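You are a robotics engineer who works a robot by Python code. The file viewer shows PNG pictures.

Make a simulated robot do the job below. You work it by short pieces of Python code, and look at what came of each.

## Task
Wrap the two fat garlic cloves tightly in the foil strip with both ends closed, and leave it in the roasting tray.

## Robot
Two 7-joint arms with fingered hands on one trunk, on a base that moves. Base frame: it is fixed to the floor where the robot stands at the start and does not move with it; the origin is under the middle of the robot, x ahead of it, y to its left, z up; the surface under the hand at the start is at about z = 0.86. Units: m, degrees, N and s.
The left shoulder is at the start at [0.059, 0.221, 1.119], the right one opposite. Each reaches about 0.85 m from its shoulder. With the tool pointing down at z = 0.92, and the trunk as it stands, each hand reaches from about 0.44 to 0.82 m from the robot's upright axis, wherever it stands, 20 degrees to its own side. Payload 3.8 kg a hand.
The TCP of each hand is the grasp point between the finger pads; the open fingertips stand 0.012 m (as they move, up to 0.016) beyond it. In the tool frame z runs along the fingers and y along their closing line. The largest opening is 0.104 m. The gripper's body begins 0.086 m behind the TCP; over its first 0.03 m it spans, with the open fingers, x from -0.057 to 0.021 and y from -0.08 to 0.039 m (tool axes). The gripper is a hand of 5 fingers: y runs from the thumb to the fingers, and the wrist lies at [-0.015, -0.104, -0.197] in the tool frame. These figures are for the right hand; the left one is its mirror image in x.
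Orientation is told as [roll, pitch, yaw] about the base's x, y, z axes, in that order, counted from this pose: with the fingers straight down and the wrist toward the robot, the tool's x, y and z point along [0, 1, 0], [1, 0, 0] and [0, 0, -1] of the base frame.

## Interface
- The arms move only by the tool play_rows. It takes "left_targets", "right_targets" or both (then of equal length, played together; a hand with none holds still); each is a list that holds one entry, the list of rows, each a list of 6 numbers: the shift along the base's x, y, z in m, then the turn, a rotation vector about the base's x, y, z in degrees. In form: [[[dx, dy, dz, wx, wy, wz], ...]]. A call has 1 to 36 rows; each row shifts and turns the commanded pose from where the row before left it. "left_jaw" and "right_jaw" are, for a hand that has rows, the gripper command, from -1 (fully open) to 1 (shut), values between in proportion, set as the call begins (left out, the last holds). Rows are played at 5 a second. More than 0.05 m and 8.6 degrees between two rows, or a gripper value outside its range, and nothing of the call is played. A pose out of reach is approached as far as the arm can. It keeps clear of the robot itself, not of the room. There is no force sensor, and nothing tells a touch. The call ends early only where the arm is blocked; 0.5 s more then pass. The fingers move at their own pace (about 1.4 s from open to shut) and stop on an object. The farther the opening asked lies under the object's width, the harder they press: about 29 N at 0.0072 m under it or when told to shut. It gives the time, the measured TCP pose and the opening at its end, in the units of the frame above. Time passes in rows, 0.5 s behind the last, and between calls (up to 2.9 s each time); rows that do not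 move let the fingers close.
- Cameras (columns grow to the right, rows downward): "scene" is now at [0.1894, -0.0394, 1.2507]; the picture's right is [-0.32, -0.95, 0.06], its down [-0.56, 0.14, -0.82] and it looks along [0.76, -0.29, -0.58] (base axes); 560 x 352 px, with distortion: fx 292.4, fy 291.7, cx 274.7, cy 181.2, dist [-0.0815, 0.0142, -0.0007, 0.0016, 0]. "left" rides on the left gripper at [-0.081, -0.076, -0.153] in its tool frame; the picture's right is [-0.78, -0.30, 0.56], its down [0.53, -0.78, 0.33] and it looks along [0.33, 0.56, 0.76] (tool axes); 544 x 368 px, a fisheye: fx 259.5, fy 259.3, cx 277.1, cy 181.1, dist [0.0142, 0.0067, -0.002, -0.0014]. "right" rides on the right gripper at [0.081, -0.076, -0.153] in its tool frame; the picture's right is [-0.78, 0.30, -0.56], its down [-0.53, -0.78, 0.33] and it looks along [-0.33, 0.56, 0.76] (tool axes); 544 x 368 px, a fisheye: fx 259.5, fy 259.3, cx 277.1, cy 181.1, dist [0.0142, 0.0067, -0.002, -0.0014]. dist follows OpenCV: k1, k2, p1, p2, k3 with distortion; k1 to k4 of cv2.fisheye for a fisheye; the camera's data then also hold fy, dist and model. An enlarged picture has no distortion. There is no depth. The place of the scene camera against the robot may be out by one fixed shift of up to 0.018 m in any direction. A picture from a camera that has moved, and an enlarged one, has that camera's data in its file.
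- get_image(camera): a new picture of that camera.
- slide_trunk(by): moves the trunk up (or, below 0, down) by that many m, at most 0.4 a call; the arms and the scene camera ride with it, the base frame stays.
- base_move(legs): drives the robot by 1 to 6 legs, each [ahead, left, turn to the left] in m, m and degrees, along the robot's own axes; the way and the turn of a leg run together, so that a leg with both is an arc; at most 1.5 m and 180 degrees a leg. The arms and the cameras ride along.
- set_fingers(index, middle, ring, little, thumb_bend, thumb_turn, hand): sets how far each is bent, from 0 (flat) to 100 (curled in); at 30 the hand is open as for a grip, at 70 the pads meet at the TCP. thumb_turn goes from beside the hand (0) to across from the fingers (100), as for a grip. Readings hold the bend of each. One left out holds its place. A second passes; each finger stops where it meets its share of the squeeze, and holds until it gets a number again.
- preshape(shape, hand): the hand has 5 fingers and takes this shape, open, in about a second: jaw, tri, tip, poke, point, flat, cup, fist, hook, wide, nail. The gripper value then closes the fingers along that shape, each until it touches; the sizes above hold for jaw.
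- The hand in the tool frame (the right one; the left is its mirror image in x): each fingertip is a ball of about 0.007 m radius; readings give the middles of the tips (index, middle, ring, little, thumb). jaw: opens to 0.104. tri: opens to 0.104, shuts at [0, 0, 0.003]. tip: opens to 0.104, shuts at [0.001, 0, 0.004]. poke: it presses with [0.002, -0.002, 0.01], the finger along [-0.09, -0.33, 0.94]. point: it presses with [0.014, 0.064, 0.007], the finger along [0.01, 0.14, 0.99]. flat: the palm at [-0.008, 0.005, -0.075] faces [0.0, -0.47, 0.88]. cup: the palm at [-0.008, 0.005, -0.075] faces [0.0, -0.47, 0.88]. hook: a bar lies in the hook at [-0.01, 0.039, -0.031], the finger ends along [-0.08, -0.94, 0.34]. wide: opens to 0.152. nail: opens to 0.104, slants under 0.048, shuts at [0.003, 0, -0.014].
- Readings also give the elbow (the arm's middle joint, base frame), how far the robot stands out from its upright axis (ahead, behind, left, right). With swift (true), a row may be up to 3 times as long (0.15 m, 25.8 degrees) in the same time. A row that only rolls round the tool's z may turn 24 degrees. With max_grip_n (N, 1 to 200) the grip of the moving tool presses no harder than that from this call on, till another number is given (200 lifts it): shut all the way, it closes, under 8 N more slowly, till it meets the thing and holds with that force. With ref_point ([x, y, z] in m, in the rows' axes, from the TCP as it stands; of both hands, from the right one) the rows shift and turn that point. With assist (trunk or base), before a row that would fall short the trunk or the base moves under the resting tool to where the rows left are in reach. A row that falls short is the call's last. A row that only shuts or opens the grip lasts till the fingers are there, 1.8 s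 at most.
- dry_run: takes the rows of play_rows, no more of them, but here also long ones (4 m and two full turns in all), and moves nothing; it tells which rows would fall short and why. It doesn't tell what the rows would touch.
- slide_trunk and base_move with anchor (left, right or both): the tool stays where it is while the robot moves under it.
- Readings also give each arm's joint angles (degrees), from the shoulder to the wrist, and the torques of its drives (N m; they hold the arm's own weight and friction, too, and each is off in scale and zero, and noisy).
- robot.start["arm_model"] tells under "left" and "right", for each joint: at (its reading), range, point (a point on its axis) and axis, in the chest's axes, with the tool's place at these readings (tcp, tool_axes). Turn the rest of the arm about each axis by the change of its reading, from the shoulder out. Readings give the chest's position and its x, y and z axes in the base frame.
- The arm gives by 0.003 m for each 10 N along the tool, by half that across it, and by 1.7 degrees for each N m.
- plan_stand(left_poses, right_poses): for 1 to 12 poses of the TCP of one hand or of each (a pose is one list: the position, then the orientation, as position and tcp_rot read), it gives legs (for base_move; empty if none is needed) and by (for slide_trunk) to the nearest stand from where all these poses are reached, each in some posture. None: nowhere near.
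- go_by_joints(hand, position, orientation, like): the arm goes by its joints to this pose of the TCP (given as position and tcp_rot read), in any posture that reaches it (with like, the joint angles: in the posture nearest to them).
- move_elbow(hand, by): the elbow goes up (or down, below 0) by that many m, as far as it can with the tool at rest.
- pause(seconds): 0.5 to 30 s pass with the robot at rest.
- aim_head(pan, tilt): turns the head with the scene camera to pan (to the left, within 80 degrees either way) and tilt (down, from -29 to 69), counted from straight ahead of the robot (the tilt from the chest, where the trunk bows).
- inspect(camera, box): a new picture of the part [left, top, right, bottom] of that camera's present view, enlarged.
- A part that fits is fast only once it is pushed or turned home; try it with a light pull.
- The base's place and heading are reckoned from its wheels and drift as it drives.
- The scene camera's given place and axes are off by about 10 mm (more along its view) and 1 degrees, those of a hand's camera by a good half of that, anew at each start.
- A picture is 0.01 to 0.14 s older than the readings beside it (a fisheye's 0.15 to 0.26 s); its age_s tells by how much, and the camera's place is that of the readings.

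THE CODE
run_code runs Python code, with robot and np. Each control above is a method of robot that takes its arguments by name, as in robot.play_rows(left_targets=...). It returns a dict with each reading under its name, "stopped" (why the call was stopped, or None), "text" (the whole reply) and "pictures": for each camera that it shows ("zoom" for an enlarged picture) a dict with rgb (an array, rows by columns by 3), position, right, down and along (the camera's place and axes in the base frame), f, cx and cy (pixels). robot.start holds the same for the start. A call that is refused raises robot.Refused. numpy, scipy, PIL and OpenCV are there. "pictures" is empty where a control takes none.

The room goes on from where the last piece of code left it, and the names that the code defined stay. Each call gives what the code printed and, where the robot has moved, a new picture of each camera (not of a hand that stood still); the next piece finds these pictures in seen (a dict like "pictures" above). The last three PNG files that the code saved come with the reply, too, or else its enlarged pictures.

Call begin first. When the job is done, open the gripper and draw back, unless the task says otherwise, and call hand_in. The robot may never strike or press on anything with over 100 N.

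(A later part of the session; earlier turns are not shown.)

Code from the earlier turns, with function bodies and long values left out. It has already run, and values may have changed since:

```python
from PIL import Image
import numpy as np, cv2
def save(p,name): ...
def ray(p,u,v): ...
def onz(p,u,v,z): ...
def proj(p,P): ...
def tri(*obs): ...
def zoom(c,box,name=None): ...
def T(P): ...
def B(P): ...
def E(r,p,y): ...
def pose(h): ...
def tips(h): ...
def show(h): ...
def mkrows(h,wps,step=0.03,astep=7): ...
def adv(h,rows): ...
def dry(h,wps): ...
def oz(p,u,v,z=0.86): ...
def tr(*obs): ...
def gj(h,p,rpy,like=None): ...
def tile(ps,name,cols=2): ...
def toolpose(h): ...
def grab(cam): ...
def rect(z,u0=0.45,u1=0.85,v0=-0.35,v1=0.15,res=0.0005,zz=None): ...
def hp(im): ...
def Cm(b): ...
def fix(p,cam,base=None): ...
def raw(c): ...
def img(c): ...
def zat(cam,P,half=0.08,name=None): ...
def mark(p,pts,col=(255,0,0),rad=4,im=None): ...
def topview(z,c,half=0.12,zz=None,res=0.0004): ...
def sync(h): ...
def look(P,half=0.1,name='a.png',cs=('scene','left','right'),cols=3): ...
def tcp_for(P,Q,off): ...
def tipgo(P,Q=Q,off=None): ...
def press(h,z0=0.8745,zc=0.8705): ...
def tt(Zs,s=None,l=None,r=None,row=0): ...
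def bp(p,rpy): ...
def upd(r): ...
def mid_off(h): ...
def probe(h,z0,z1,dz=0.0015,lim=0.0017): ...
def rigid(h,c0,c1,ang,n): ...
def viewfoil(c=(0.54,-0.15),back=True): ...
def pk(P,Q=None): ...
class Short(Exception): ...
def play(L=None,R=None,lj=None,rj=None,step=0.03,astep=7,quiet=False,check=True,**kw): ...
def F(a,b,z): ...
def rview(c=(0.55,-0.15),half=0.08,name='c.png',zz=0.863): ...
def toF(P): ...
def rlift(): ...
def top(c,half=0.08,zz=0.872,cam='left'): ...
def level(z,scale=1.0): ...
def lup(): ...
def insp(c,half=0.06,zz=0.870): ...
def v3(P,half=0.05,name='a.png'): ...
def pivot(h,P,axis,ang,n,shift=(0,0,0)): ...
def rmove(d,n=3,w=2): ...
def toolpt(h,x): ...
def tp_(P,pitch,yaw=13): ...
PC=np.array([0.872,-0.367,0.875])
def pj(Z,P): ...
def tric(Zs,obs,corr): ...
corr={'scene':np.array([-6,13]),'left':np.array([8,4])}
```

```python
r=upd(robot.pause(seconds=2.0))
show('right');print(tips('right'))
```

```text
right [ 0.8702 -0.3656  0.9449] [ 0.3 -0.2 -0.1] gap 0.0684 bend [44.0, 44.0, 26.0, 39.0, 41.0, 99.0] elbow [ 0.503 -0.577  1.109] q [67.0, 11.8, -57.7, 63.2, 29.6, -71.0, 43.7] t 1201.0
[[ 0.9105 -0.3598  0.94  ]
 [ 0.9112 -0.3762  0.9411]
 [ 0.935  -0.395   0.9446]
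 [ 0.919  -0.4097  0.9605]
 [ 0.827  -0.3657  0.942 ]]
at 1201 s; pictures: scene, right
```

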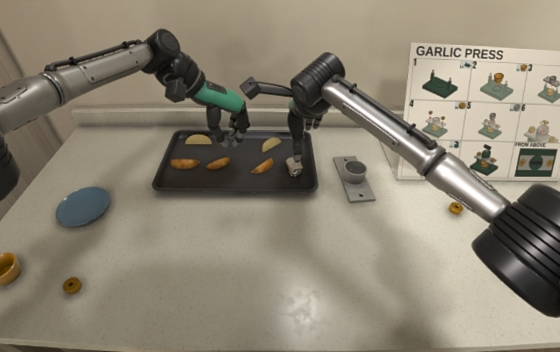

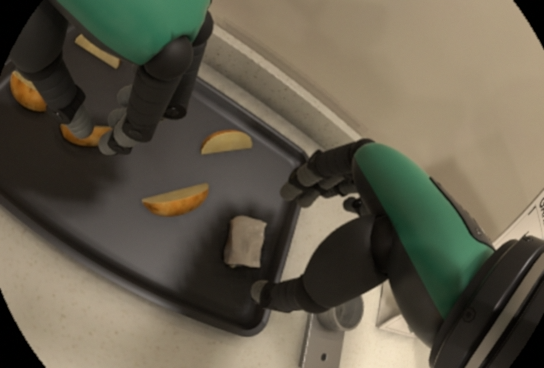

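```python
r=upd(robot.pause(seconds=3.0))
show('right');print(tips('right'))
if tips('right')[2][2]>0.952:
    play(R=[(np.array([0.875,-0.366,0.90]),None,6),(np.array([0.875,-0.366,0.884]),None,6),(None,None,1)])
    print(tips('right'))
Zs=v3(PC+np.array([0,0,0.003]),0.055,'a.png')
```

```text
right [ 0.8703 -0.3657  0.9449] [ 0.3 -0.2 -0.1] gap 0.0708 bend [43.0, 43.0, 5.0, 38.0, 44.0, 99.0] elbow [ 0.503 -0.577  1.109] q [67.0, 11.8, -57.7, 63.2, 29.6, -71.0, 43.7] t 1204.0
[[ 0.9128 -0.3604  0.9413]
 [ 0.9121 -0.3767  0.9411]
 [ 0.9626 -0.3967  0.9634]
 [ 0.919  -0.4098  0.9605]
 [ 0.8271 -0.3658  0.942 ]]
right [ 0.8737 -0.3654  0.8848] [ 0.3 -0.2 -0.1] gap 0.0711 bend [43.0, 43.0, 5.0, 38.0, 44.0, 99.0] elbow [ 0.497 -0.565  1.09 ] q [63.1, 9.5, -58.9, 56.7, 26.6, -63.4, 44.1] t 1206.8
   err [-0.0013  0.0006  0.0008] [ 0.3 -0.2 -0.1]
[[ 0.9162 -0.3601  0.8812]
 [ 0.9155 -0.3764  0.881 ]
 [ 0.9661 -0.3964  0.9033]
 [ 0.9225 -0.4095  0.9004]
 [ 0.8305 -0.3655  0.8819]]
at 1207 s; pictures: scene, right, a.png
```

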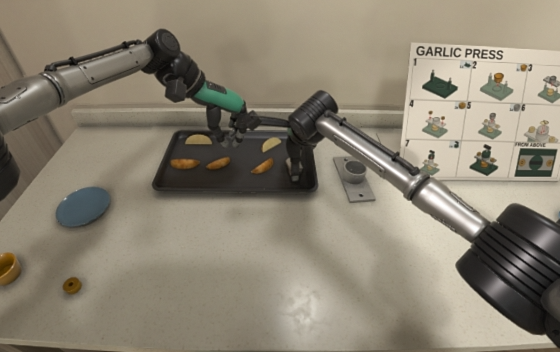

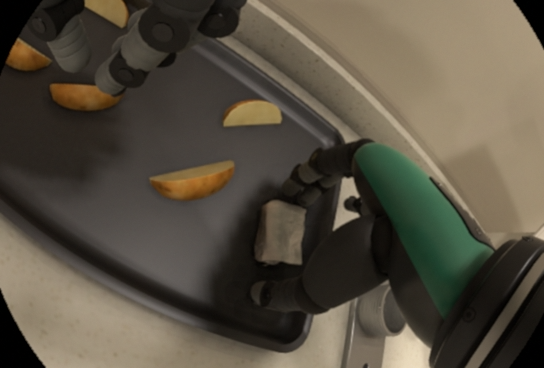

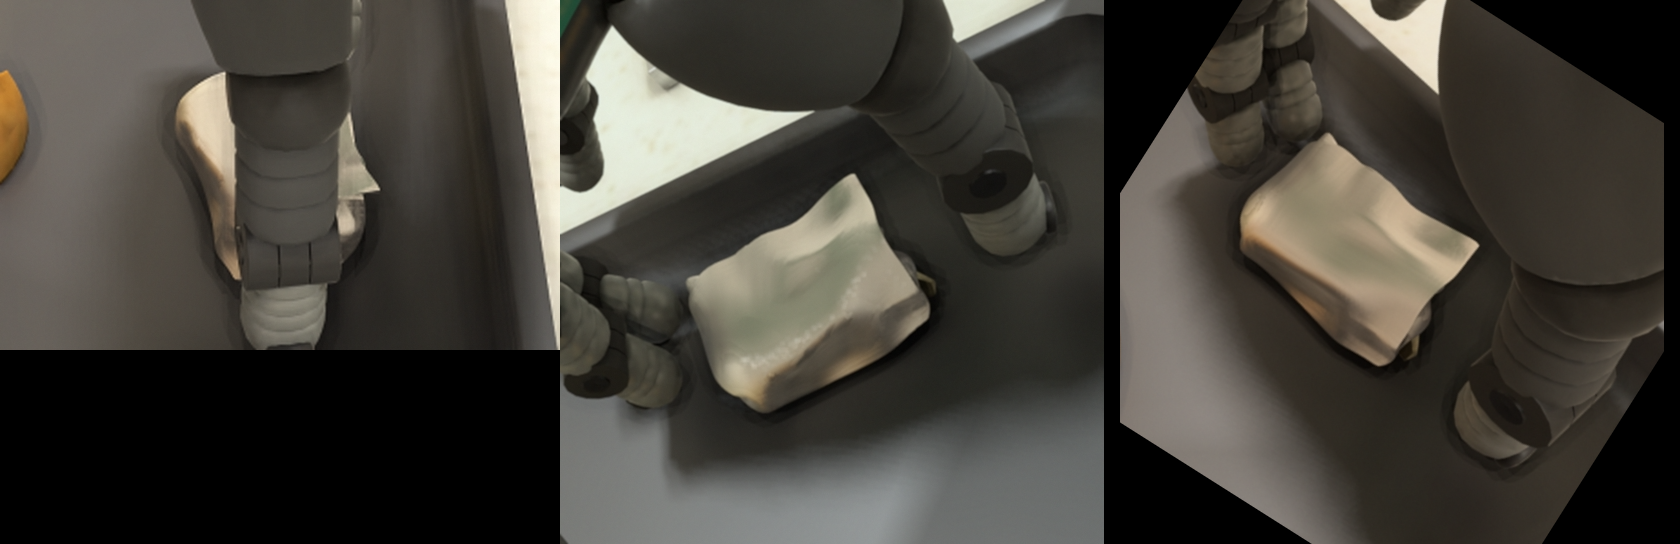

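```python
play(R=[(np.array([0.875,-0.366,0.8775]),None,5),(None,None,1)])
print(tips('right'))
r=upd(robot.set_fingers(index=48,middle=48,thumb_bend=51,hand='right'))
r=upd(robot.pause(seconds=1.0))
show('right');print(tips('right'))
Zs=v3(PC+np.array([0,0,0.0]),0.045,'a.png')
```

```text
right [ 0.8764 -0.3646  0.8771] [ 0.3 -0.2 -0.1] gap 0.0711 bend [43.0, 43.0, 5.0, 38.0, 44.0, 99.0] elbow [ 0.495 -0.565  1.089] q [62.9, 8.9, -59.0, 55.2, 26.3, -62.2, 44.0] t 1208.0
   err [ 0.0014  0.0014 -0.0004] [ 0.3 -0.2 -0.1]
[[ 0.9189 -0.3593  0.8735]
 [ 0.9182 -0.3756  0.8733]
 [ 0.9688 -0.3956  0.8956]
 [ 0.9252 -0.4087  0.8927]
 [ 0.8332 -0.3647  0.8742]]
right [ 0.8765 -0.3647  0.8773] [ 0.3 -0.2 -0.1] gap 0.0538 bend [48.0, 48.0, 5.0, 38.0, 46.0, 100.0] elbow [ 0.495 -0.565  1.089] q [62.9, 8.9, -59.0, 55.2, 26.3, -62.2, 44.0] t 1210.0
[[ 0.9126 -0.358   0.8737]
 [ 0.9126 -0.3761  0.8733]
 [ 0.9689 -0.3956  0.8958]
 [ 0.9253 -0.4087  0.8929]
 [ 0.8441 -0.3645  0.8742]]
at 1210 s; pictures: scene, right, a.png
```

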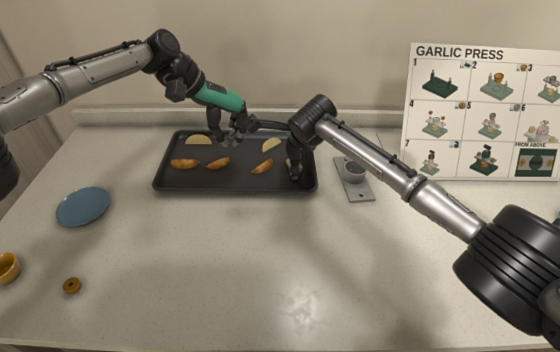

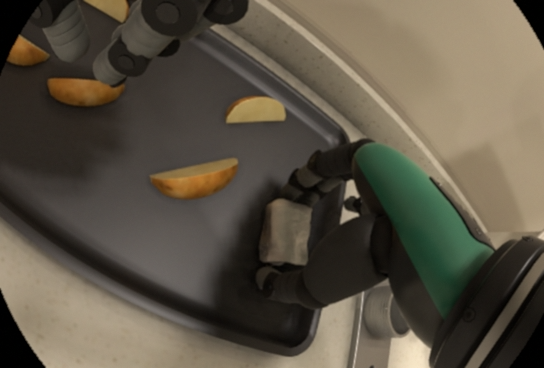

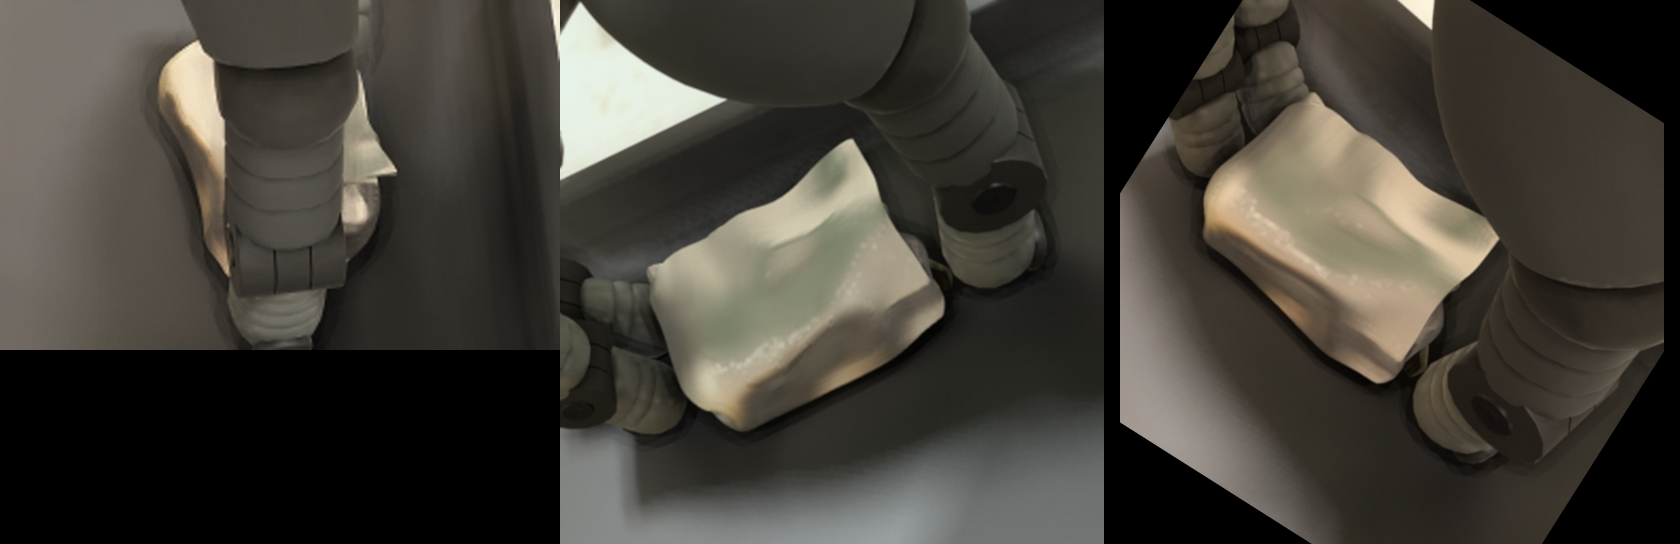

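```python
r=upd(robot.set_fingers(index=50,middle=50,thumb_bend=53.5,hand='right'))
r=upd(robot.pause(seconds=1.0))
show('right');print(tips('right'))
Zs=v3(PC+np.array([-0.005,0,0.0]),0.04,'a.png')
```

```text
right [ 0.8765 -0.3647  0.8773] [ 0.3 -0.2 -0.1] gap 0.0484 bend [50.0, 50.0, 5.0, 38.0, 46.0, 100.0] elbow [ 0.495 -0.565  1.089] q [62.9, 8.9, -59.0, 55.2, 26.3, -62.2, 44.0] t 1211.8
[[ 0.9096 -0.3593  0.8741]
 [ 0.9092 -0.3761  0.8738]
 [ 0.9689 -0.3956  0.8958]
 [ 0.9253 -0.4087  0.8929]
 [ 0.8465 -0.3644  0.874 ]]
at 1212 s; pictures: scene, right, a.png
```

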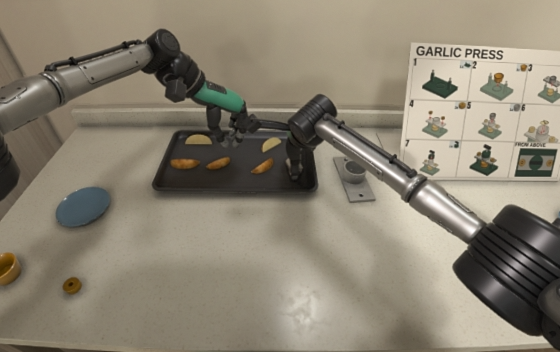

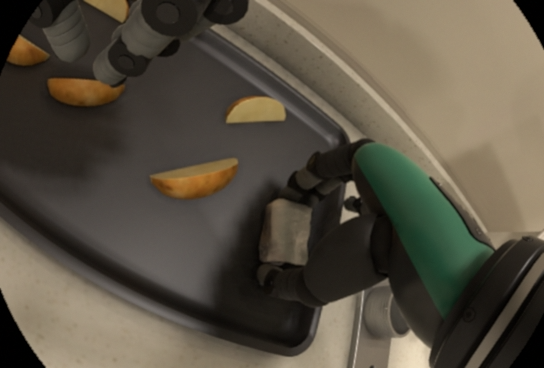

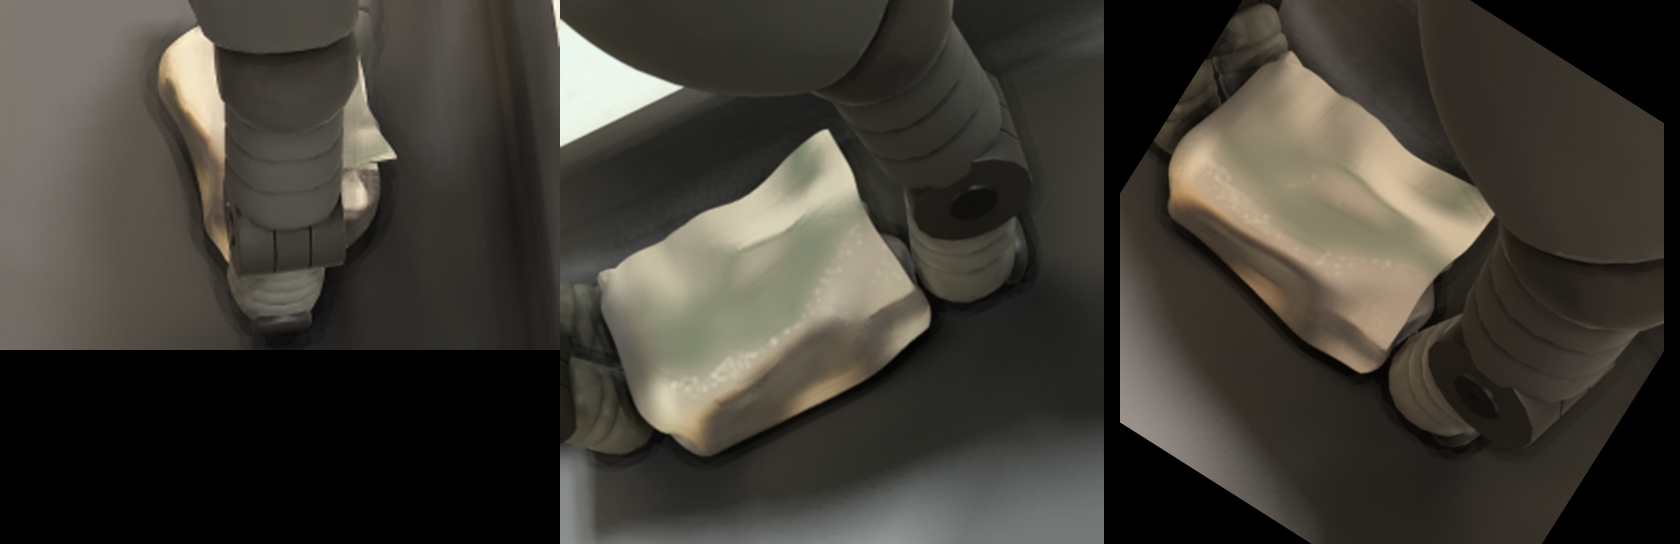

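```python
r=upd(robot.set_fingers(thumb_bend=50,hand='right'))
play(R=[(np.array([0.875,-0.3665,0.875]),None,3),(None,None,2)])
print(tips('right'))
r=upd(robot.set_fingers(index=52,middle=52,thumb_bend=56,hand='right'))
r=upd(robot.pause(seconds=1.0))
show('right');print(tips('right'))
Zs=v3(PC+np.array([-0.005,0,0.0]),0.04,'a.png')
```

```text
right [ 0.8741 -0.3651  0.8757] [ 0.4 -0.3 -0.1] gap 0.0537 bend [50.0, 50.0, 5.0, 38.0, 48.0, 100.0] elbow [ 0.497 -0.564  1.087] q [62.6, 9.1, -59.1, 55.4, 26.1, -62.0, 44.1] t 1213.9
   err [-0.0009  0.0014  0.0007] [ 0.4 -0.3 -0.1]
[[ 0.9071 -0.3598  0.8726]
 [ 0.9068 -0.3765  0.8722]
 [ 0.9665 -0.3961  0.8943]
 [ 0.9229 -0.4092  0.8913]
 [ 0.839  -0.3664  0.8726]]
right [ 0.8737 -0.3647  0.8759] [ 0.2 -0.2 -0. ] gap 0.0375 bend [52.0, 52.0, 5.0, 38.0, 57.0, 100.0] elbow [ 0.497 -0.564  1.087] q [62.6, 9.1, -59.1, 55.5, 26.1, -62.1, 44.1] t 1216.2
[[ 0.9047 -0.3592  0.8715]
 [ 0.9032 -0.375   0.8718]
 [ 0.9662 -0.3955  0.8944]
 [ 0.9226 -0.4087  0.8916]
 [ 0.8516 -0.3637  0.8743]]
at 1217 s; pictures: scene, right, a.png
```

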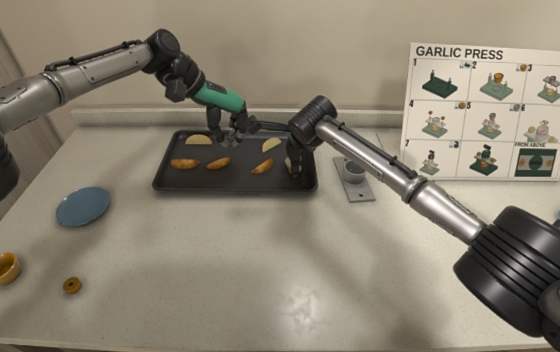

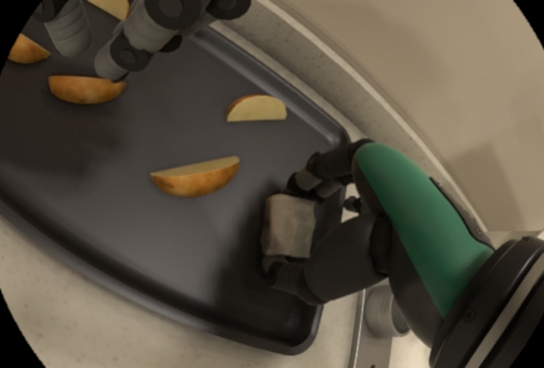

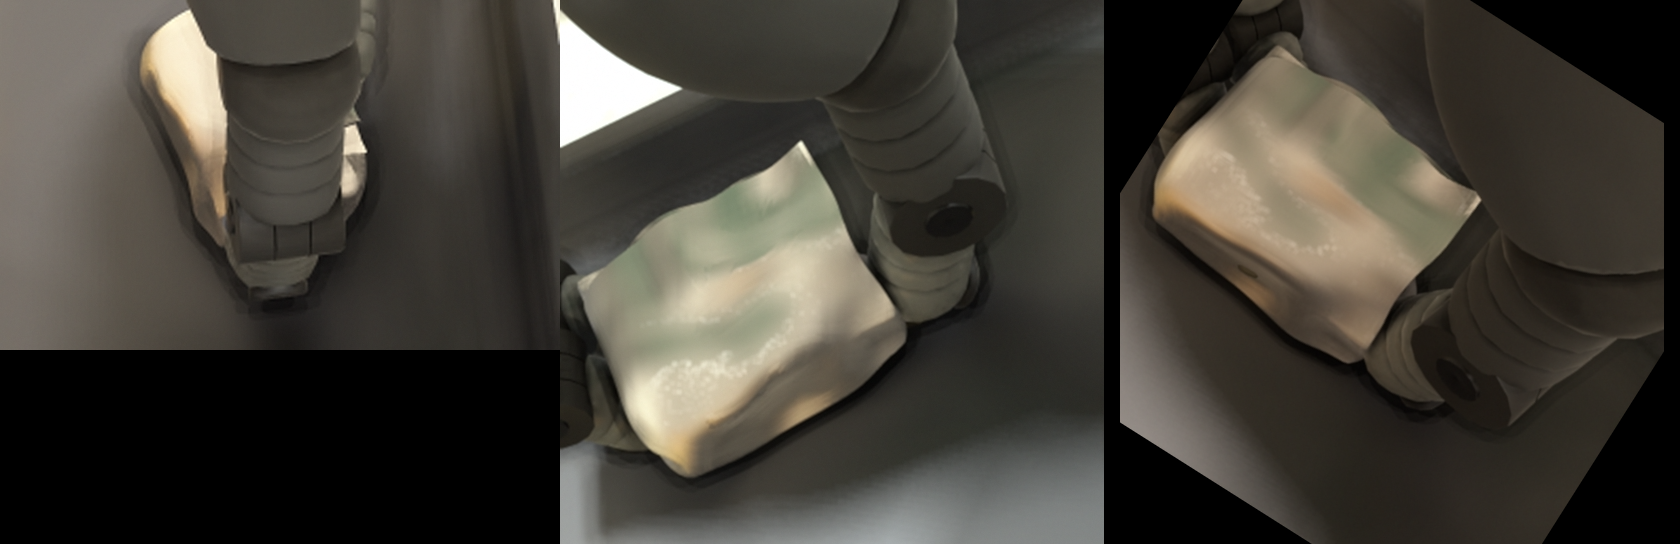

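```python
r=upd(robot.set_fingers(index=44,middle=44,thumb_bend=44,hand='right'))
r=upd(robot.pause(seconds=1.5))
print(tips('right'))
play(R=[(np.array([0.875,-0.3665,0.93]),None,6),(np.array([0.85,-0.42,0.965]),E(0,-22,55)),(None,None,1)],quiet=True)
Zs=v3(PC+np.array([0,0,0.003]),0.04,'a.png')
```

```text
[[ 0.9133 -0.3602  0.8721]
 [ 0.9161 -0.3749  0.8712]
 [ 0.9663 -0.3958  0.8942]
 [ 0.9227 -0.409   0.8914]
 [ 0.8316 -0.3665  0.8725]]
at 1223 s; pictures: scene, right, a.png
```

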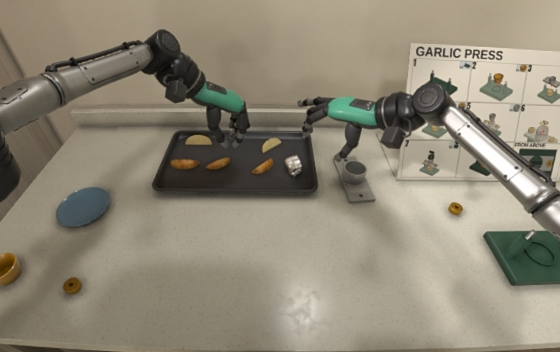

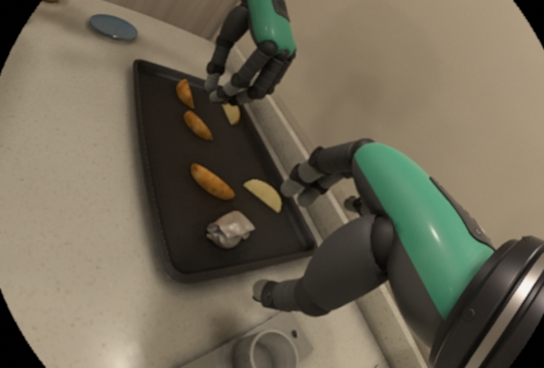

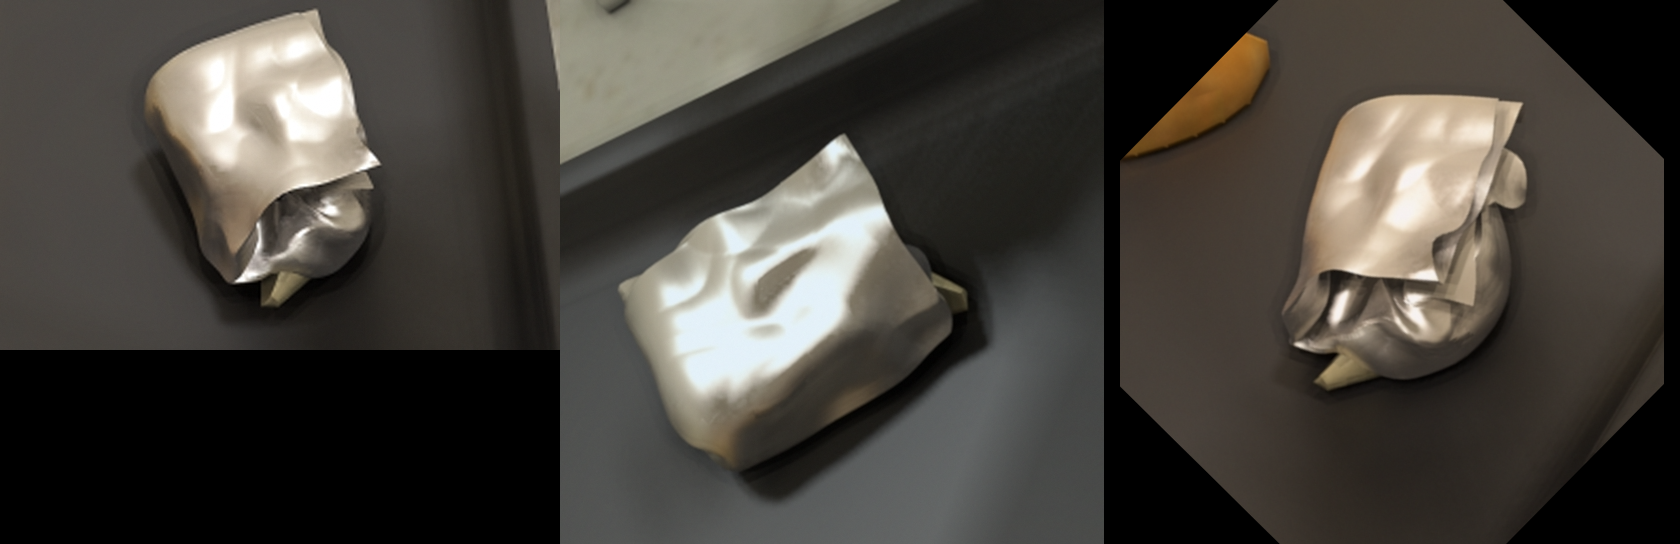

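```python
for nm,s_,l_ in [('tab rear-right',(381,165),(843,135)),('tab rear-left',(238,282),(951,330)),('point',(269,303),(966,303)),('point root',(290,273),(935,283)),('front right',(317,10),(620,288))]:
    print(nm,tric(Zs,{'scene':s_,'left':l_},corr))
r=upd(robot.preshape(shape='jaw',hand='right'))
play(L=[(np.array([0.85,-0.20,1.0]),E(0,0,-70))],quiet=True)
play(R=[(np.array([0.83,-0.44,0.965]),E(0,-30,25)),(np.array([0.83,-0.44,0.94]),E(0,-48,20)),(None,None,2)],rj=0.9,max_grip_n=20)
print(tips('right'))
Zr=zat('right',np.array([0.86,-0.367,0.875]),0.03)
Image.fromarray(level(Zr)).resize((900,900),Image.LANCZOS).save('r.png')
print(T(np.array(Zr['position'])))
```

```text
tab rear-right (array([ 0.8618, -0.3818,  0.8937]), np.float64(0.3))
tab rear-left (array([ 0.8578, -0.3593,  0.8701]), np.float64(0.7))
point (array([ 0.8558, -0.3647,  0.8677]), np.float64(0.6))
point root (array([ 0.8593, -0.368 ,  0.8711]), np.float64(0.7))
front right (array([ 0.9036, -0.3729,  0.8918]), np.float64(0.5))
right [ 0.8297 -0.4387  0.941 ] [  0.2 -47.9  19.7] gap 0.0068 bend [70.0, 69.0, 68.0, 68.0, 67.0, 100.0] elbow [ 0.332 -0.662  0.974] q [18.7, 26.3, -26.0, 96.9, 2.2, -15.2, 27.9] t 1227.7
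   err [-0.0003  0.0013  0.001 ] [ 0.1  0.1 -0.2]
[[ 0.8358 -0.4303  0.9448]
 [ 0.8415 -0.4462  0.9454]
 [ 0.8458 -0.4625  0.949 ]
 [ 0.8427 -0.4801  0.9572]
 [ 0.8254 -0.4405  0.934 ]]
[ 0.65   -0.4136  0.9899]
at 1228 s; pictures: scene, right, left, r.png
```

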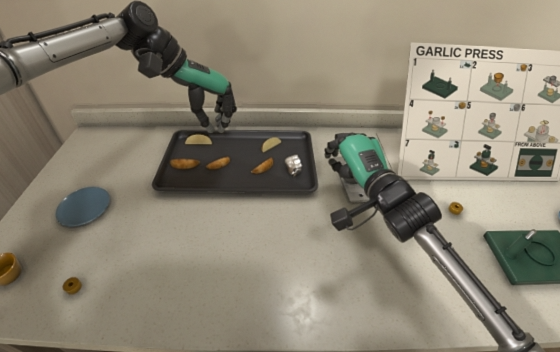

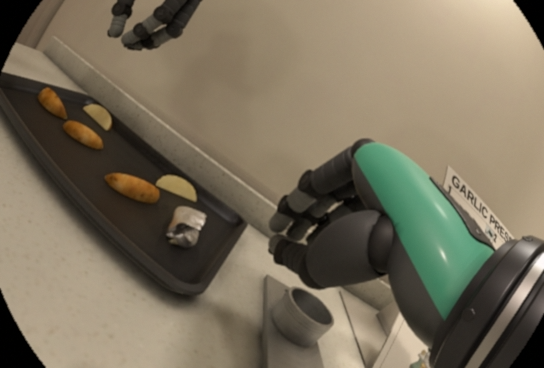

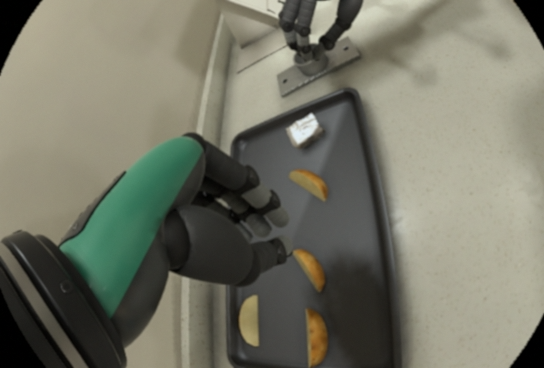

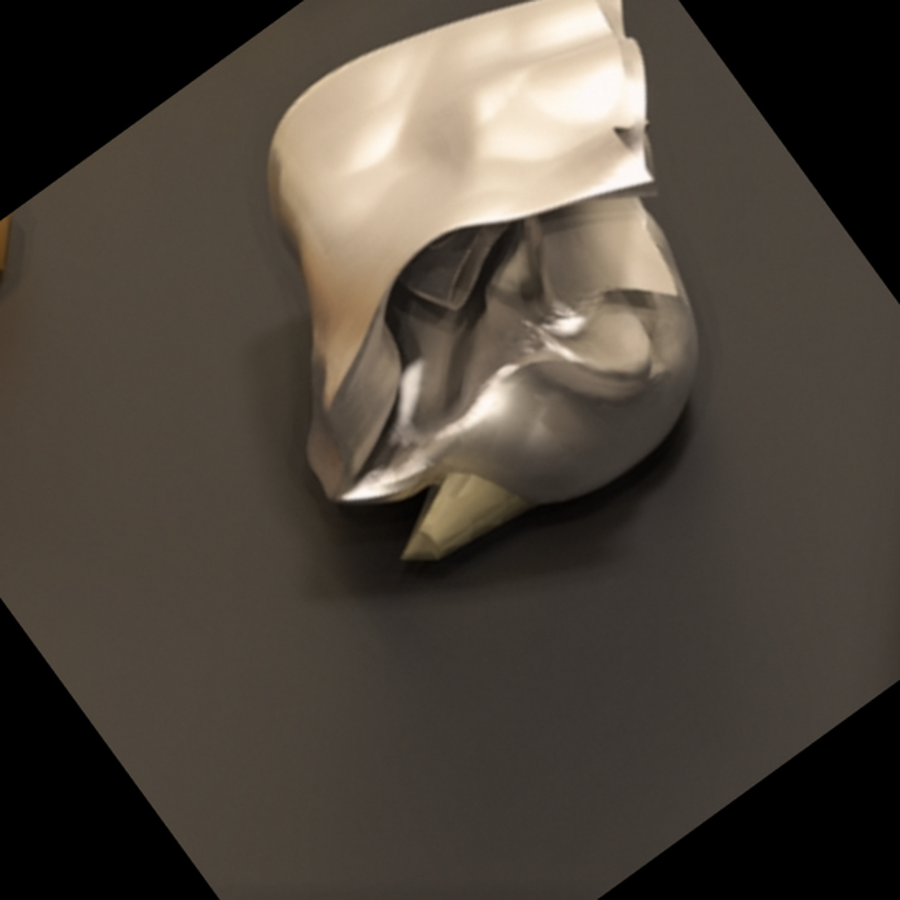

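```python
def dq(h,w):
    import io,contextlib
    with contextlib.redirect_stdout(io.StringIO()): t=dry(h,w)['text']
    return t.split('\n')[0][:260]
for yaw,pit in [(-60,0),(-60,-10),(-50,-10),(-70,-15),(-40,-10),(-50,-20)]:
    Q=E(0,pit,yaw)
    print(yaw,pit,dq('left',[(np.array([0.86,-0.30,0.96]),Q),(np.array([0.912,-0.365,0.93]),None),(np.array([0.912,-0.365,0.88]),None)]))
r=upd(robot.aim_head(pan=0,tilt=69))
Image.fromarray(r['pictures']['scene']['rgb']).resize((1120,704),Image.LANCZOS).save('s.png')
r=upd(robot.aim_head(pan=0,tilt=40))
```

```text
-60 0 left hand would fall short: row 2, 3 (row 2: the arm is stretched; short by 0.056 m and 0.0 degrees; the last pose is in reach with the trunk moved by -0.15 m; with assist the robot looks for a place from which the rows are in reach)
-60 -10 left hand would fall short: row 2, 3 (row 2: the arm is stretched; short by 0.032 m and 0.0 degrees; the last pose is in reach with the trunk moved by -0.2 m; with assist the robot looks for a place from which the rows are in reach)
-50 -10 left hand would fall short: row 2, 3 (row 2: the arm is stretched; short by 0.008 m and 0.0 degrees; the last pose is in reach with the trunk moved by -0.15 m; with assist the robot looks for a place from which the rows are in reach)
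-70 -15 left hand would fall short: row 2, 3 (row 2: the arm is stretched; short by 0.055 m and 0.0 degrees; the last pose is in reach with the trunk moved by -0.25 m; with assist the robot looks for a place from which the rows are in reach)
-40 -10 left hand would fall short: row 3 (row 3: the arm is stretched; short by 0.014 m and 0.0 degrees; the last pose is in reach with the trunk moved by -0.15 m; with assist the robot looks for a place from which the rows are in reach)
-50 -20 left hand would fall short: row 3 (row 3: the arm is stretched; short by 0.01 m and 0.0 degrees; the last pose is in reach with the trunk moved by -0.1 m; with assist the robot looks for a place from which the rows are in reach)
Traceback (most recent call last):
  File "code235", line 9, in <module>
    Image.fromarray(r['pictures']['scene']['rgb']).resize((1120,704),Image.LANCZOS).save('s.png')
                    ~~~~~~~~~~~~~^^^^^^^^^
KeyError: 'scene'
at 1229 s; pictures: scene
```

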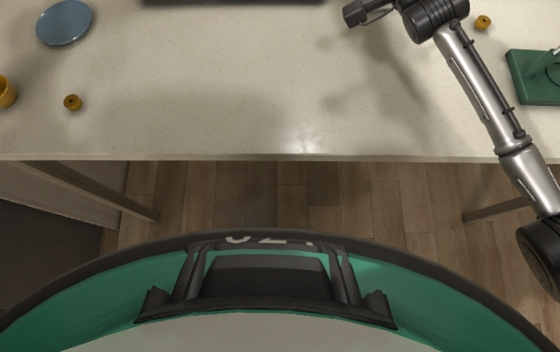

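```python
r=upd(robot.aim_head(pan=0,tilt=42))
play(R=[(np.array([0.74,-0.42,0.99]),E(0,-20,10))],L=[(np.array([0.80,-0.22,1.0]),None)],quiet=True)
r=upd(robot.base_move(legs=[[0.06,-0.015,0]]))
print(r['stopped'],r['robot x, y, heading'])
r=upd(robot.preshape(shape='point',hand='right'))
r=upd(robot.pause(seconds=1.5))
CMD={h:pose(h) for h in('left','right')}
show('left');show('right');print(r['right_fingertips'])
Zs=v3(PC+np.array([0,0,0.003]),0.05,'a.png')
```

```text
None [0.1216, -0.4164, -21.9]
left [ 0.865  -0.2337  0.999 ] [ -0.3   0.1 -70. ] gap 0.0044 bend [68.0, 68.0, 68.0, 68.0, 68.0, 100.0] elbow [0.552 0.023 1.227] q [95.5, 34.2, -98.0, 68.4, 119.6, -55.7, -45.7] t 1236.8
right [ 0.8037 -0.4333  0.9894] [  0.3 -19.9   9.8] gap 0.0003 bend [28.0, 100.0, 100.0, 100.0, 98.0, 87.0] elbow [ 0.429 -0.669  0.983] q [25.6, 24.9, -29.0, 120.2, 8.2, -73.5, 30.6] t 1236.8
[[0.0134, 0.0624, 0.0001], [-0.0093, -0.0069, -0.0573], [-0.0249, -0.0094, -0.0637], [-0.0373, -0.0099, -0.067], [0.0184, 0.0304, -0.0267]]
at 1237 s; pictures: scene, right, left, a.png
```

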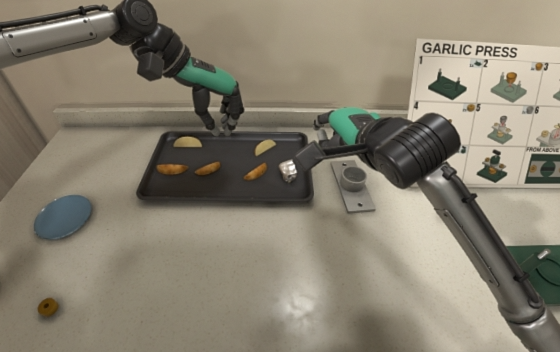

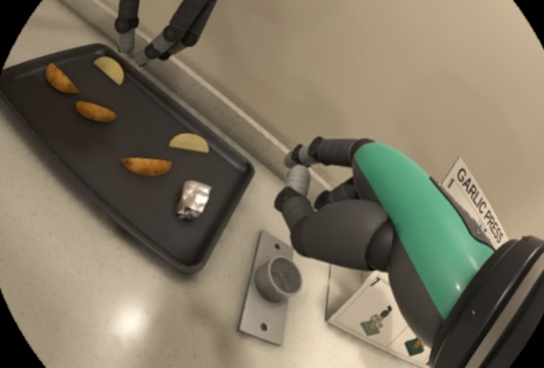

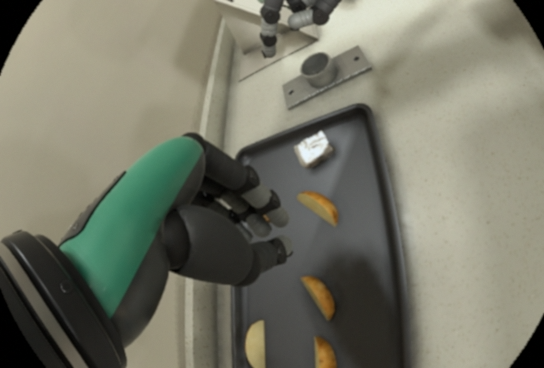

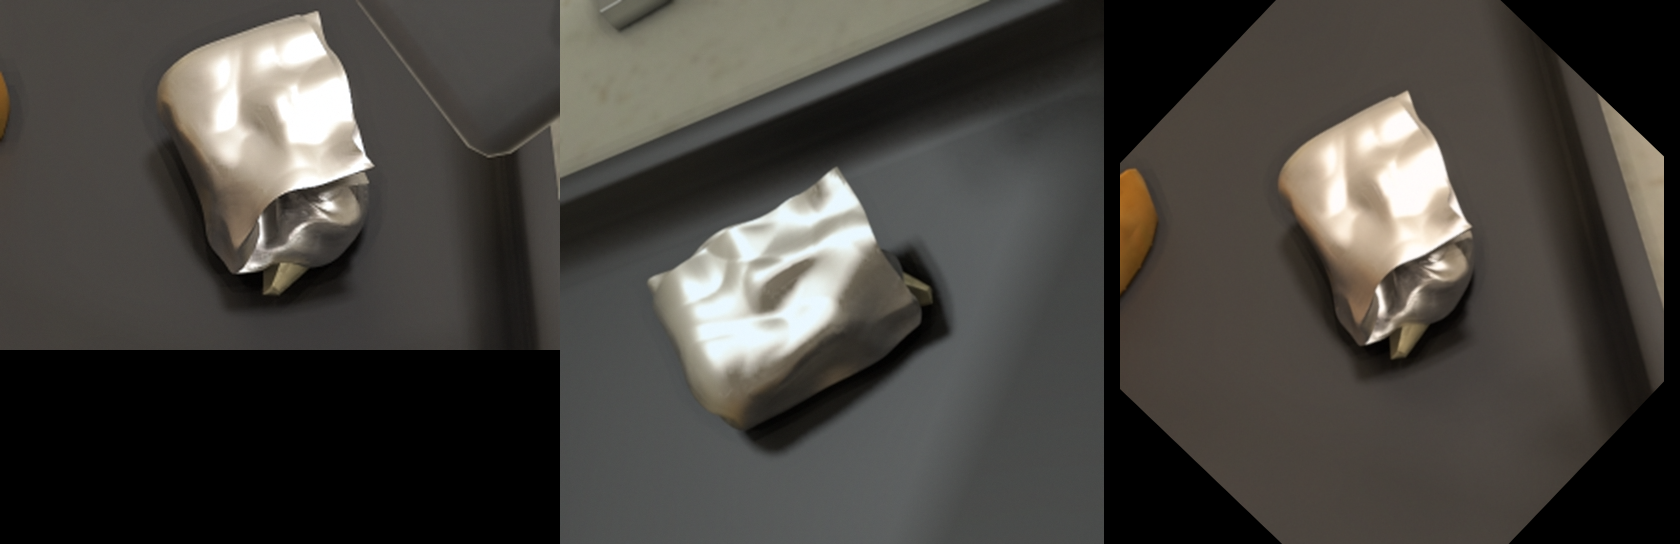

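```python
offi=np.array([0.0134,0.0624,0.0001])
def ti_(P,pitch=0,yaw=0,roll=0):
    Q=E(roll,pitch,yaw); return (tcp_for(np.array(P),Q,offi),Q)
print(dq('right',[ti_((0.84,-0.39,0.95),-8,0),ti_((0.838,-0.362,0.90),0,-10),ti_((0.838,-0.362,0.872),0,-10),ti_((0.86,-0.368,0.872),5,-15)]))
play(R=[ti_((0.84,-0.39,0.95),-8,0),ti_((0.835,-0.362,0.895),0,-10),(None,None,1)])
print(tips('right'))
Zs=v3(np.array([0.853,-0.365,0.885]),0.05,'a.png')
```

```text
every row is in reach
right [ 0.7711 -0.3655  0.8962] [ -0.3  -0.2 -10.2] gap 0.0003 bend [28.0, 100.0, 100.0, 100.0, 98.0, 87.0] elbow [ 0.46  -0.594  0.98 ] q [32.8, 11.0, -43.9, 102.7, -2.2, -94.0, 53.1] t 1239.3
   err [-0.0001 -0.0012  0.0011] [-0.3 -0.1 -0.2]
[[ 0.8349 -0.3634  0.8962]
 [ 0.7625 -0.3731  0.9535]
 [ 0.7573 -0.388   0.96  ]
 [ 0.7546 -0.4001  0.9634]
 [ 0.8042 -0.3527  0.9229]]
at 1239 s; pictures: scene, right, a.png
```

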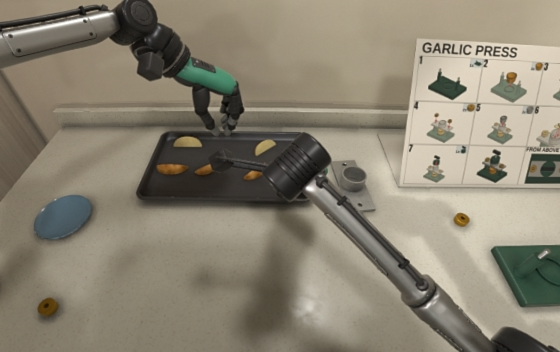

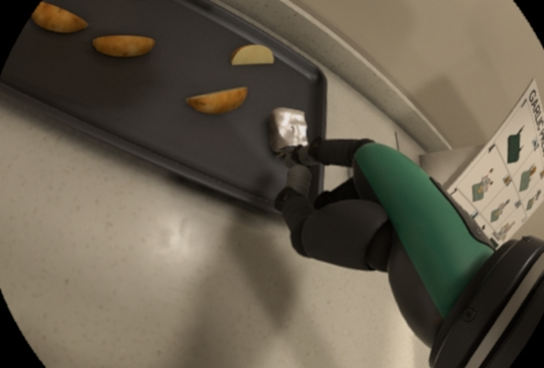

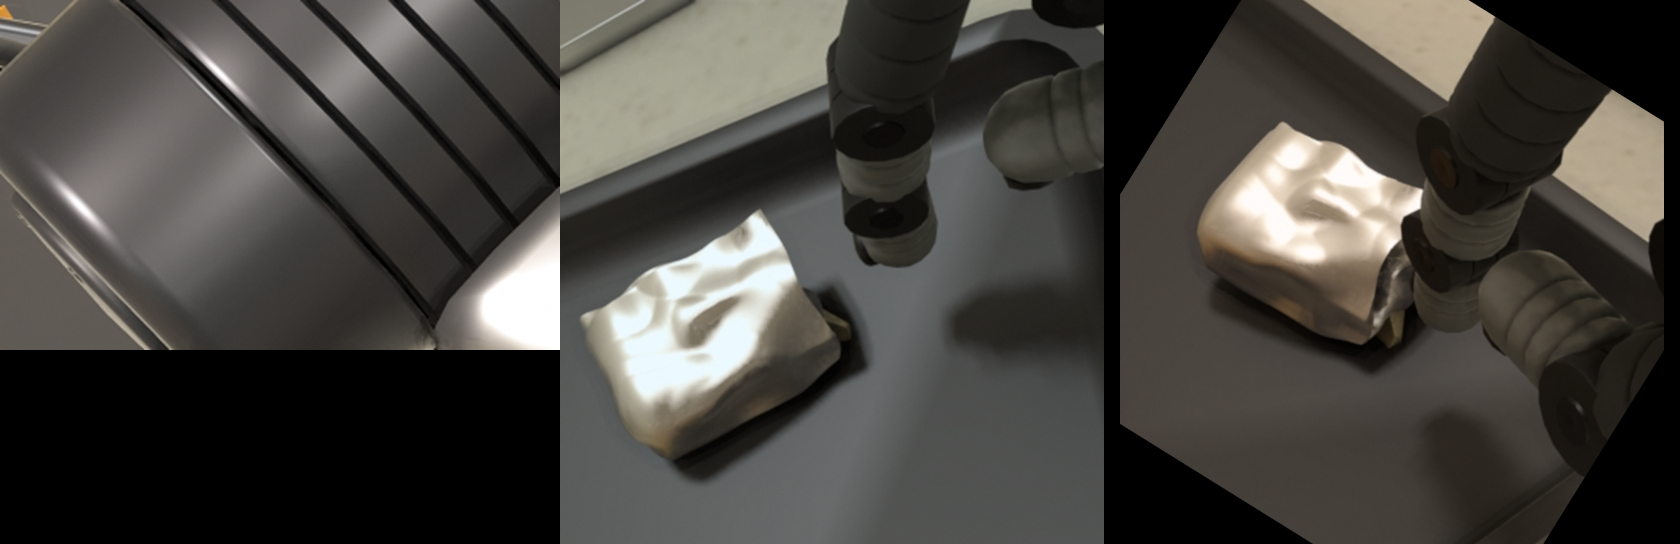

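```python
print('tip',tt(Zs,l=(900,238),r=(1447,302)), tips('right')[0])
print('point',tt(Zs,l=(848,334),r=(1391,343)))
print('rearleft',tt(Zs,l=(838,360),r=(1368,340)))
print('frontright',tt(Zs,l=(582,316),r=(1283,123)))
print('frontleft',tt(Zs,l=(668,452),r=(1203,250)))
for yaw,pit in [(-60,-15),(-65,-15),(-70,-15),(-65,-20)]:
    Q=E(0,pit,yaw)
    print(yaw,pit,dq('left',[(np.array([0.90,-0.30,0.96]),Q),(np.array([0.922,-0.365,0.93]),None),(np.array([0.922,-0.365,0.88]),None)]))
```

```text
tip (array([ 0.8286, -0.3549,  0.9147]), [0.0035, 0.0035]) [ 0.8349 -0.3634  0.8962]
point (array([ 0.8582, -0.3758,  0.8596]), [0.006, 0.006])
rearleft (array([ 0.865 , -0.377 ,  0.8479]), [0.0057, 0.0057])
frontright (array([ 0.8844, -0.3484,  0.8969]), [0.019, 0.019])
frontleft (array([ 0.9134, -0.3672,  0.8079]), [0.0152, 0.0152])
-60 -15 every row is in reach
-65 -15 every row is in reach
-70 -15 every row is in reach
-65 -20 every row is in reach
at 1239 s; pictures: scene
```

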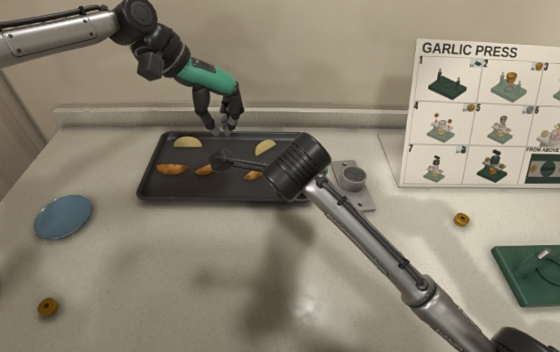

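```python
def unlev(Z,px):
    e=np.array([Z['right'][2],Z['down'][2]]);e/=np.linalg.norm(e);er=np.array([-e[1],e[0]])
    h,w=Z['rgb'].shape[:2];c=np.array([w/2,h/2]);d=np.array([px[0]-1120,px[1]])-c
    return c+d[0]*er-d[1]*e+[1120,0]
Z0={'scene':np.zeros(2),'left':np.zeros(2),'right':np.zeros(2)}
def t2(Zs,s=None,l=None,r=None,corr=Z0):
    o={}
    if s is not None:o['scene']=s
    if l is not None:o['left']=l
    if r is not None:o['right']=unlev(Zs['right'],r)
    return tric(Zs,o,corr)
print('tip',t2(Zs,l=(900,238),r=(1447,302)), tips('right')[0])
tp=tips('right')[0]
cr={'left':np.array([900,238])-pj(Zs['left'],tp)-[560,0],'right':unlev(Zs['right'],(1447,302))-pj(Zs['right'],tp)-[1120,0]}
print(cr)
for nm,l_,r_ in [('point',(848,334),(1391,343)),('rearleft',(838,360),(1368,340)),('frontright',(582,316),(1283,123)),('frontleft',(668,452),(1203,250))]:
    print(nm,t2(Zs,l=l_,r=r_),t2(Zs,l=l_,r=r_,corr=cr), oz(Zs['left'],l_[0]-560,l_[1],0.868), oz(Zs['right'],*(unlev(Zs['right'],r_)-[1120,0]),0.868))
```

```text
tip (array([ 0.8325, -0.3608,  0.8984]), np.float64(0.6)) [ 0.8349 -0.3634  0.8962]
{'left': array([ 8.8937, -0.2634]), 'right': array([-9.4637, -0.2333])}
point (array([ 0.8535, -0.3621,  0.8698]), np.float64(0.5)) (array([ 0.8565, -0.3651,  0.867 ]), np.float64(0.1)) [ 0.8544 -0.3638  0.868 ] [ 0.8547 -0.3625  0.868 ]
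rearleft (array([ 0.8564, -0.3579,  0.8702]), np.float64(0.4)) (array([ 0.8593, -0.3607,  0.8675]), np.float64(1.0)) [ 0.857  -0.3588  0.868 ] [ 0.8584 -0.3594  0.868 ]
frontright (array([ 0.901 , -0.3715,  0.8923]), np.float64(0.6)) (array([ 0.9044, -0.3744,  0.8903]), np.float64(0.1)) [ 0.9145 -0.389   0.868 ] [ 0.9299 -0.3866  0.868 ]
frontleft (array([ 0.8893, -0.3421,  0.8813]), np.float64(0.0)) (array([ 0.8926, -0.3445,  0.8791]), np.float64(0.6)) [ 0.8957 -0.3495  0.868 ] [ 0.9034 -0.3479  0.868 ]
at 1239 s; pictures: none, as the robot has not moved
```

```python
QL=E(0,-15,-65)
play(R=[ti_((0.832,-0.3615,0.885),-10,-14)],quiet=True)
play(L=[(np.array([0.905,-0.30,0.96]),QL),(np.array([0.916,-0.364,0.93]),None),(np.array([0.916,-0.364,0.893]),None,6),(None,None,1)])
print(tips('left'),tips('right')[0])
Zs=v3(np.array([0.875,-0.365,0.877]),0.055,'a.png')
```

```text
left [ 0.9151 -0.3627  0.8917] [  0.3 -15.  -65. ] gap 0.0044 bend [68.0, 68.0, 68.0, 68.0, 68.0, 100.0] elbow [ 0.576 -0.081  1.14 ] q [76.1, 11.9, -87.2, 41.9, 123.6, -39.0, -60.7] t 1243.6
   err [-0.0009  0.0013 -0.0013] [ 0.1 -0.3  0.1]
[[ 0.9137 -0.3736  0.8901]
 [ 0.9295 -0.3675  0.8902]
 [ 0.9445 -0.3605  0.8933]
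 [ 0.9586 -0.3517  0.9065]
 [ 0.9112 -0.3541  0.8855]] [ 0.8328 -0.3634  0.8861]
at 1244 s; pictures: scene, right, left, a.png
```

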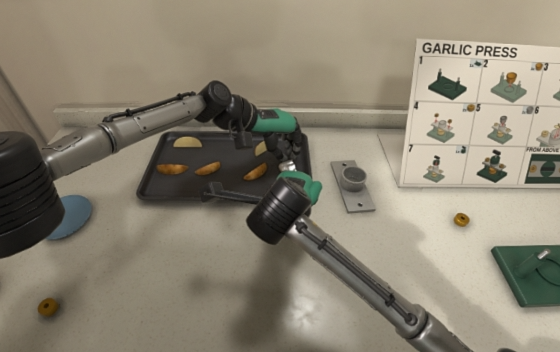

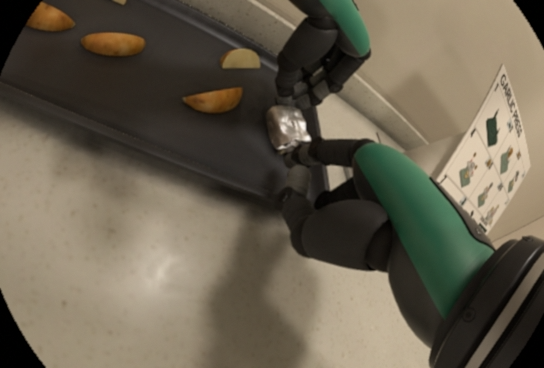

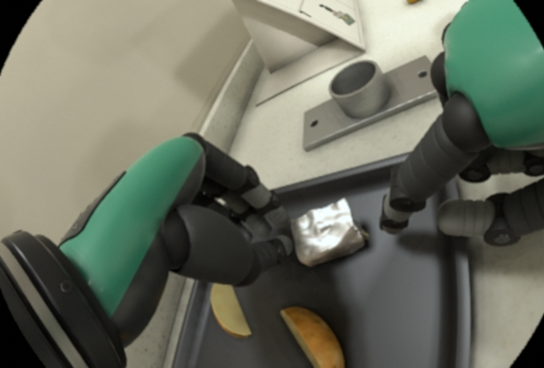

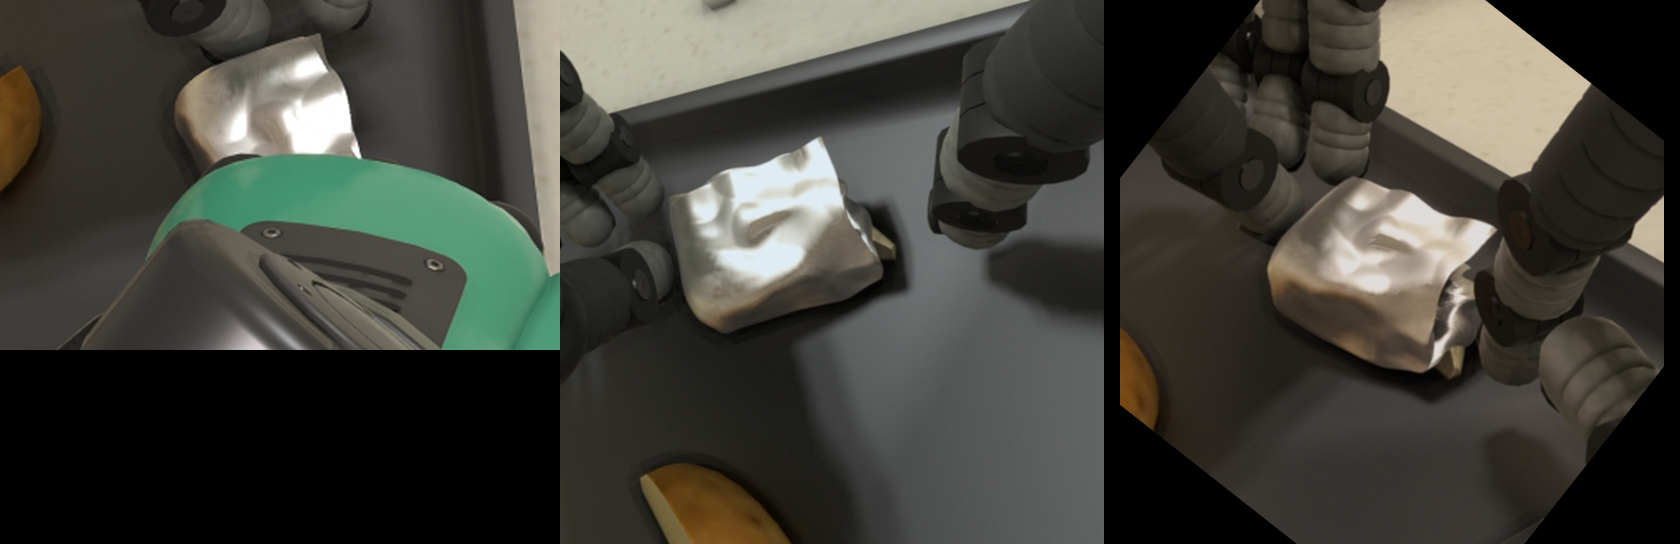

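```python
play(L=[(np.array([0.916,-0.365,0.883]),None,4),(np.array([0.9135,-0.365,0.882]),None,3),(None,None,1)],R=[ti_((0.836,-0.3605,0.8725),-10,-14)+(4,),ti_((0.843,-0.3615,0.8720),-10,-14)+(3,),(None,None,1)])
print(tips('left')[[0,4]],tips('right')[0])
PP=np.array([0.865,-0.365,0.875])
Zs=v3(PP,0.04,'a.png')
```

```text
left [ 0.9117 -0.3647  0.8814] [  0.3 -15.  -65. ] gap 0.0044 bend [68.0, 68.0, 68.0, 68.0, 68.0, 100.0] elbow [ 0.574 -0.085  1.129] q [74.9, 11.4, -86.7, 41.4, 123.3, -38.5, -61.6] t 1245.3
   err [-0.0018  0.0003 -0.0006] [ 0.1 -0.3  0.1]
right [ 0.7792 -0.3614  0.8615] [ -0.2 -10.  -13.7] gap 0.0003 bend [28.0, 100.0, 100.0, 100.0, 98.0, 87.0] elbow [ 0.442 -0.598  0.97 ] q [29.2, 11.4, -49.7, 99.4, -15.3, -85.9, 62.6] t 1245.3
   err [-0.0009 -0.0017  0.0002] [-0.2  0.   0.3]
[[ 0.9103 -0.3757  0.8798]
 [ 0.9078 -0.3562  0.8752]] [ 0.8421 -0.3629  0.8722]
at 1245 s; pictures: scene, right, left, a.png
```

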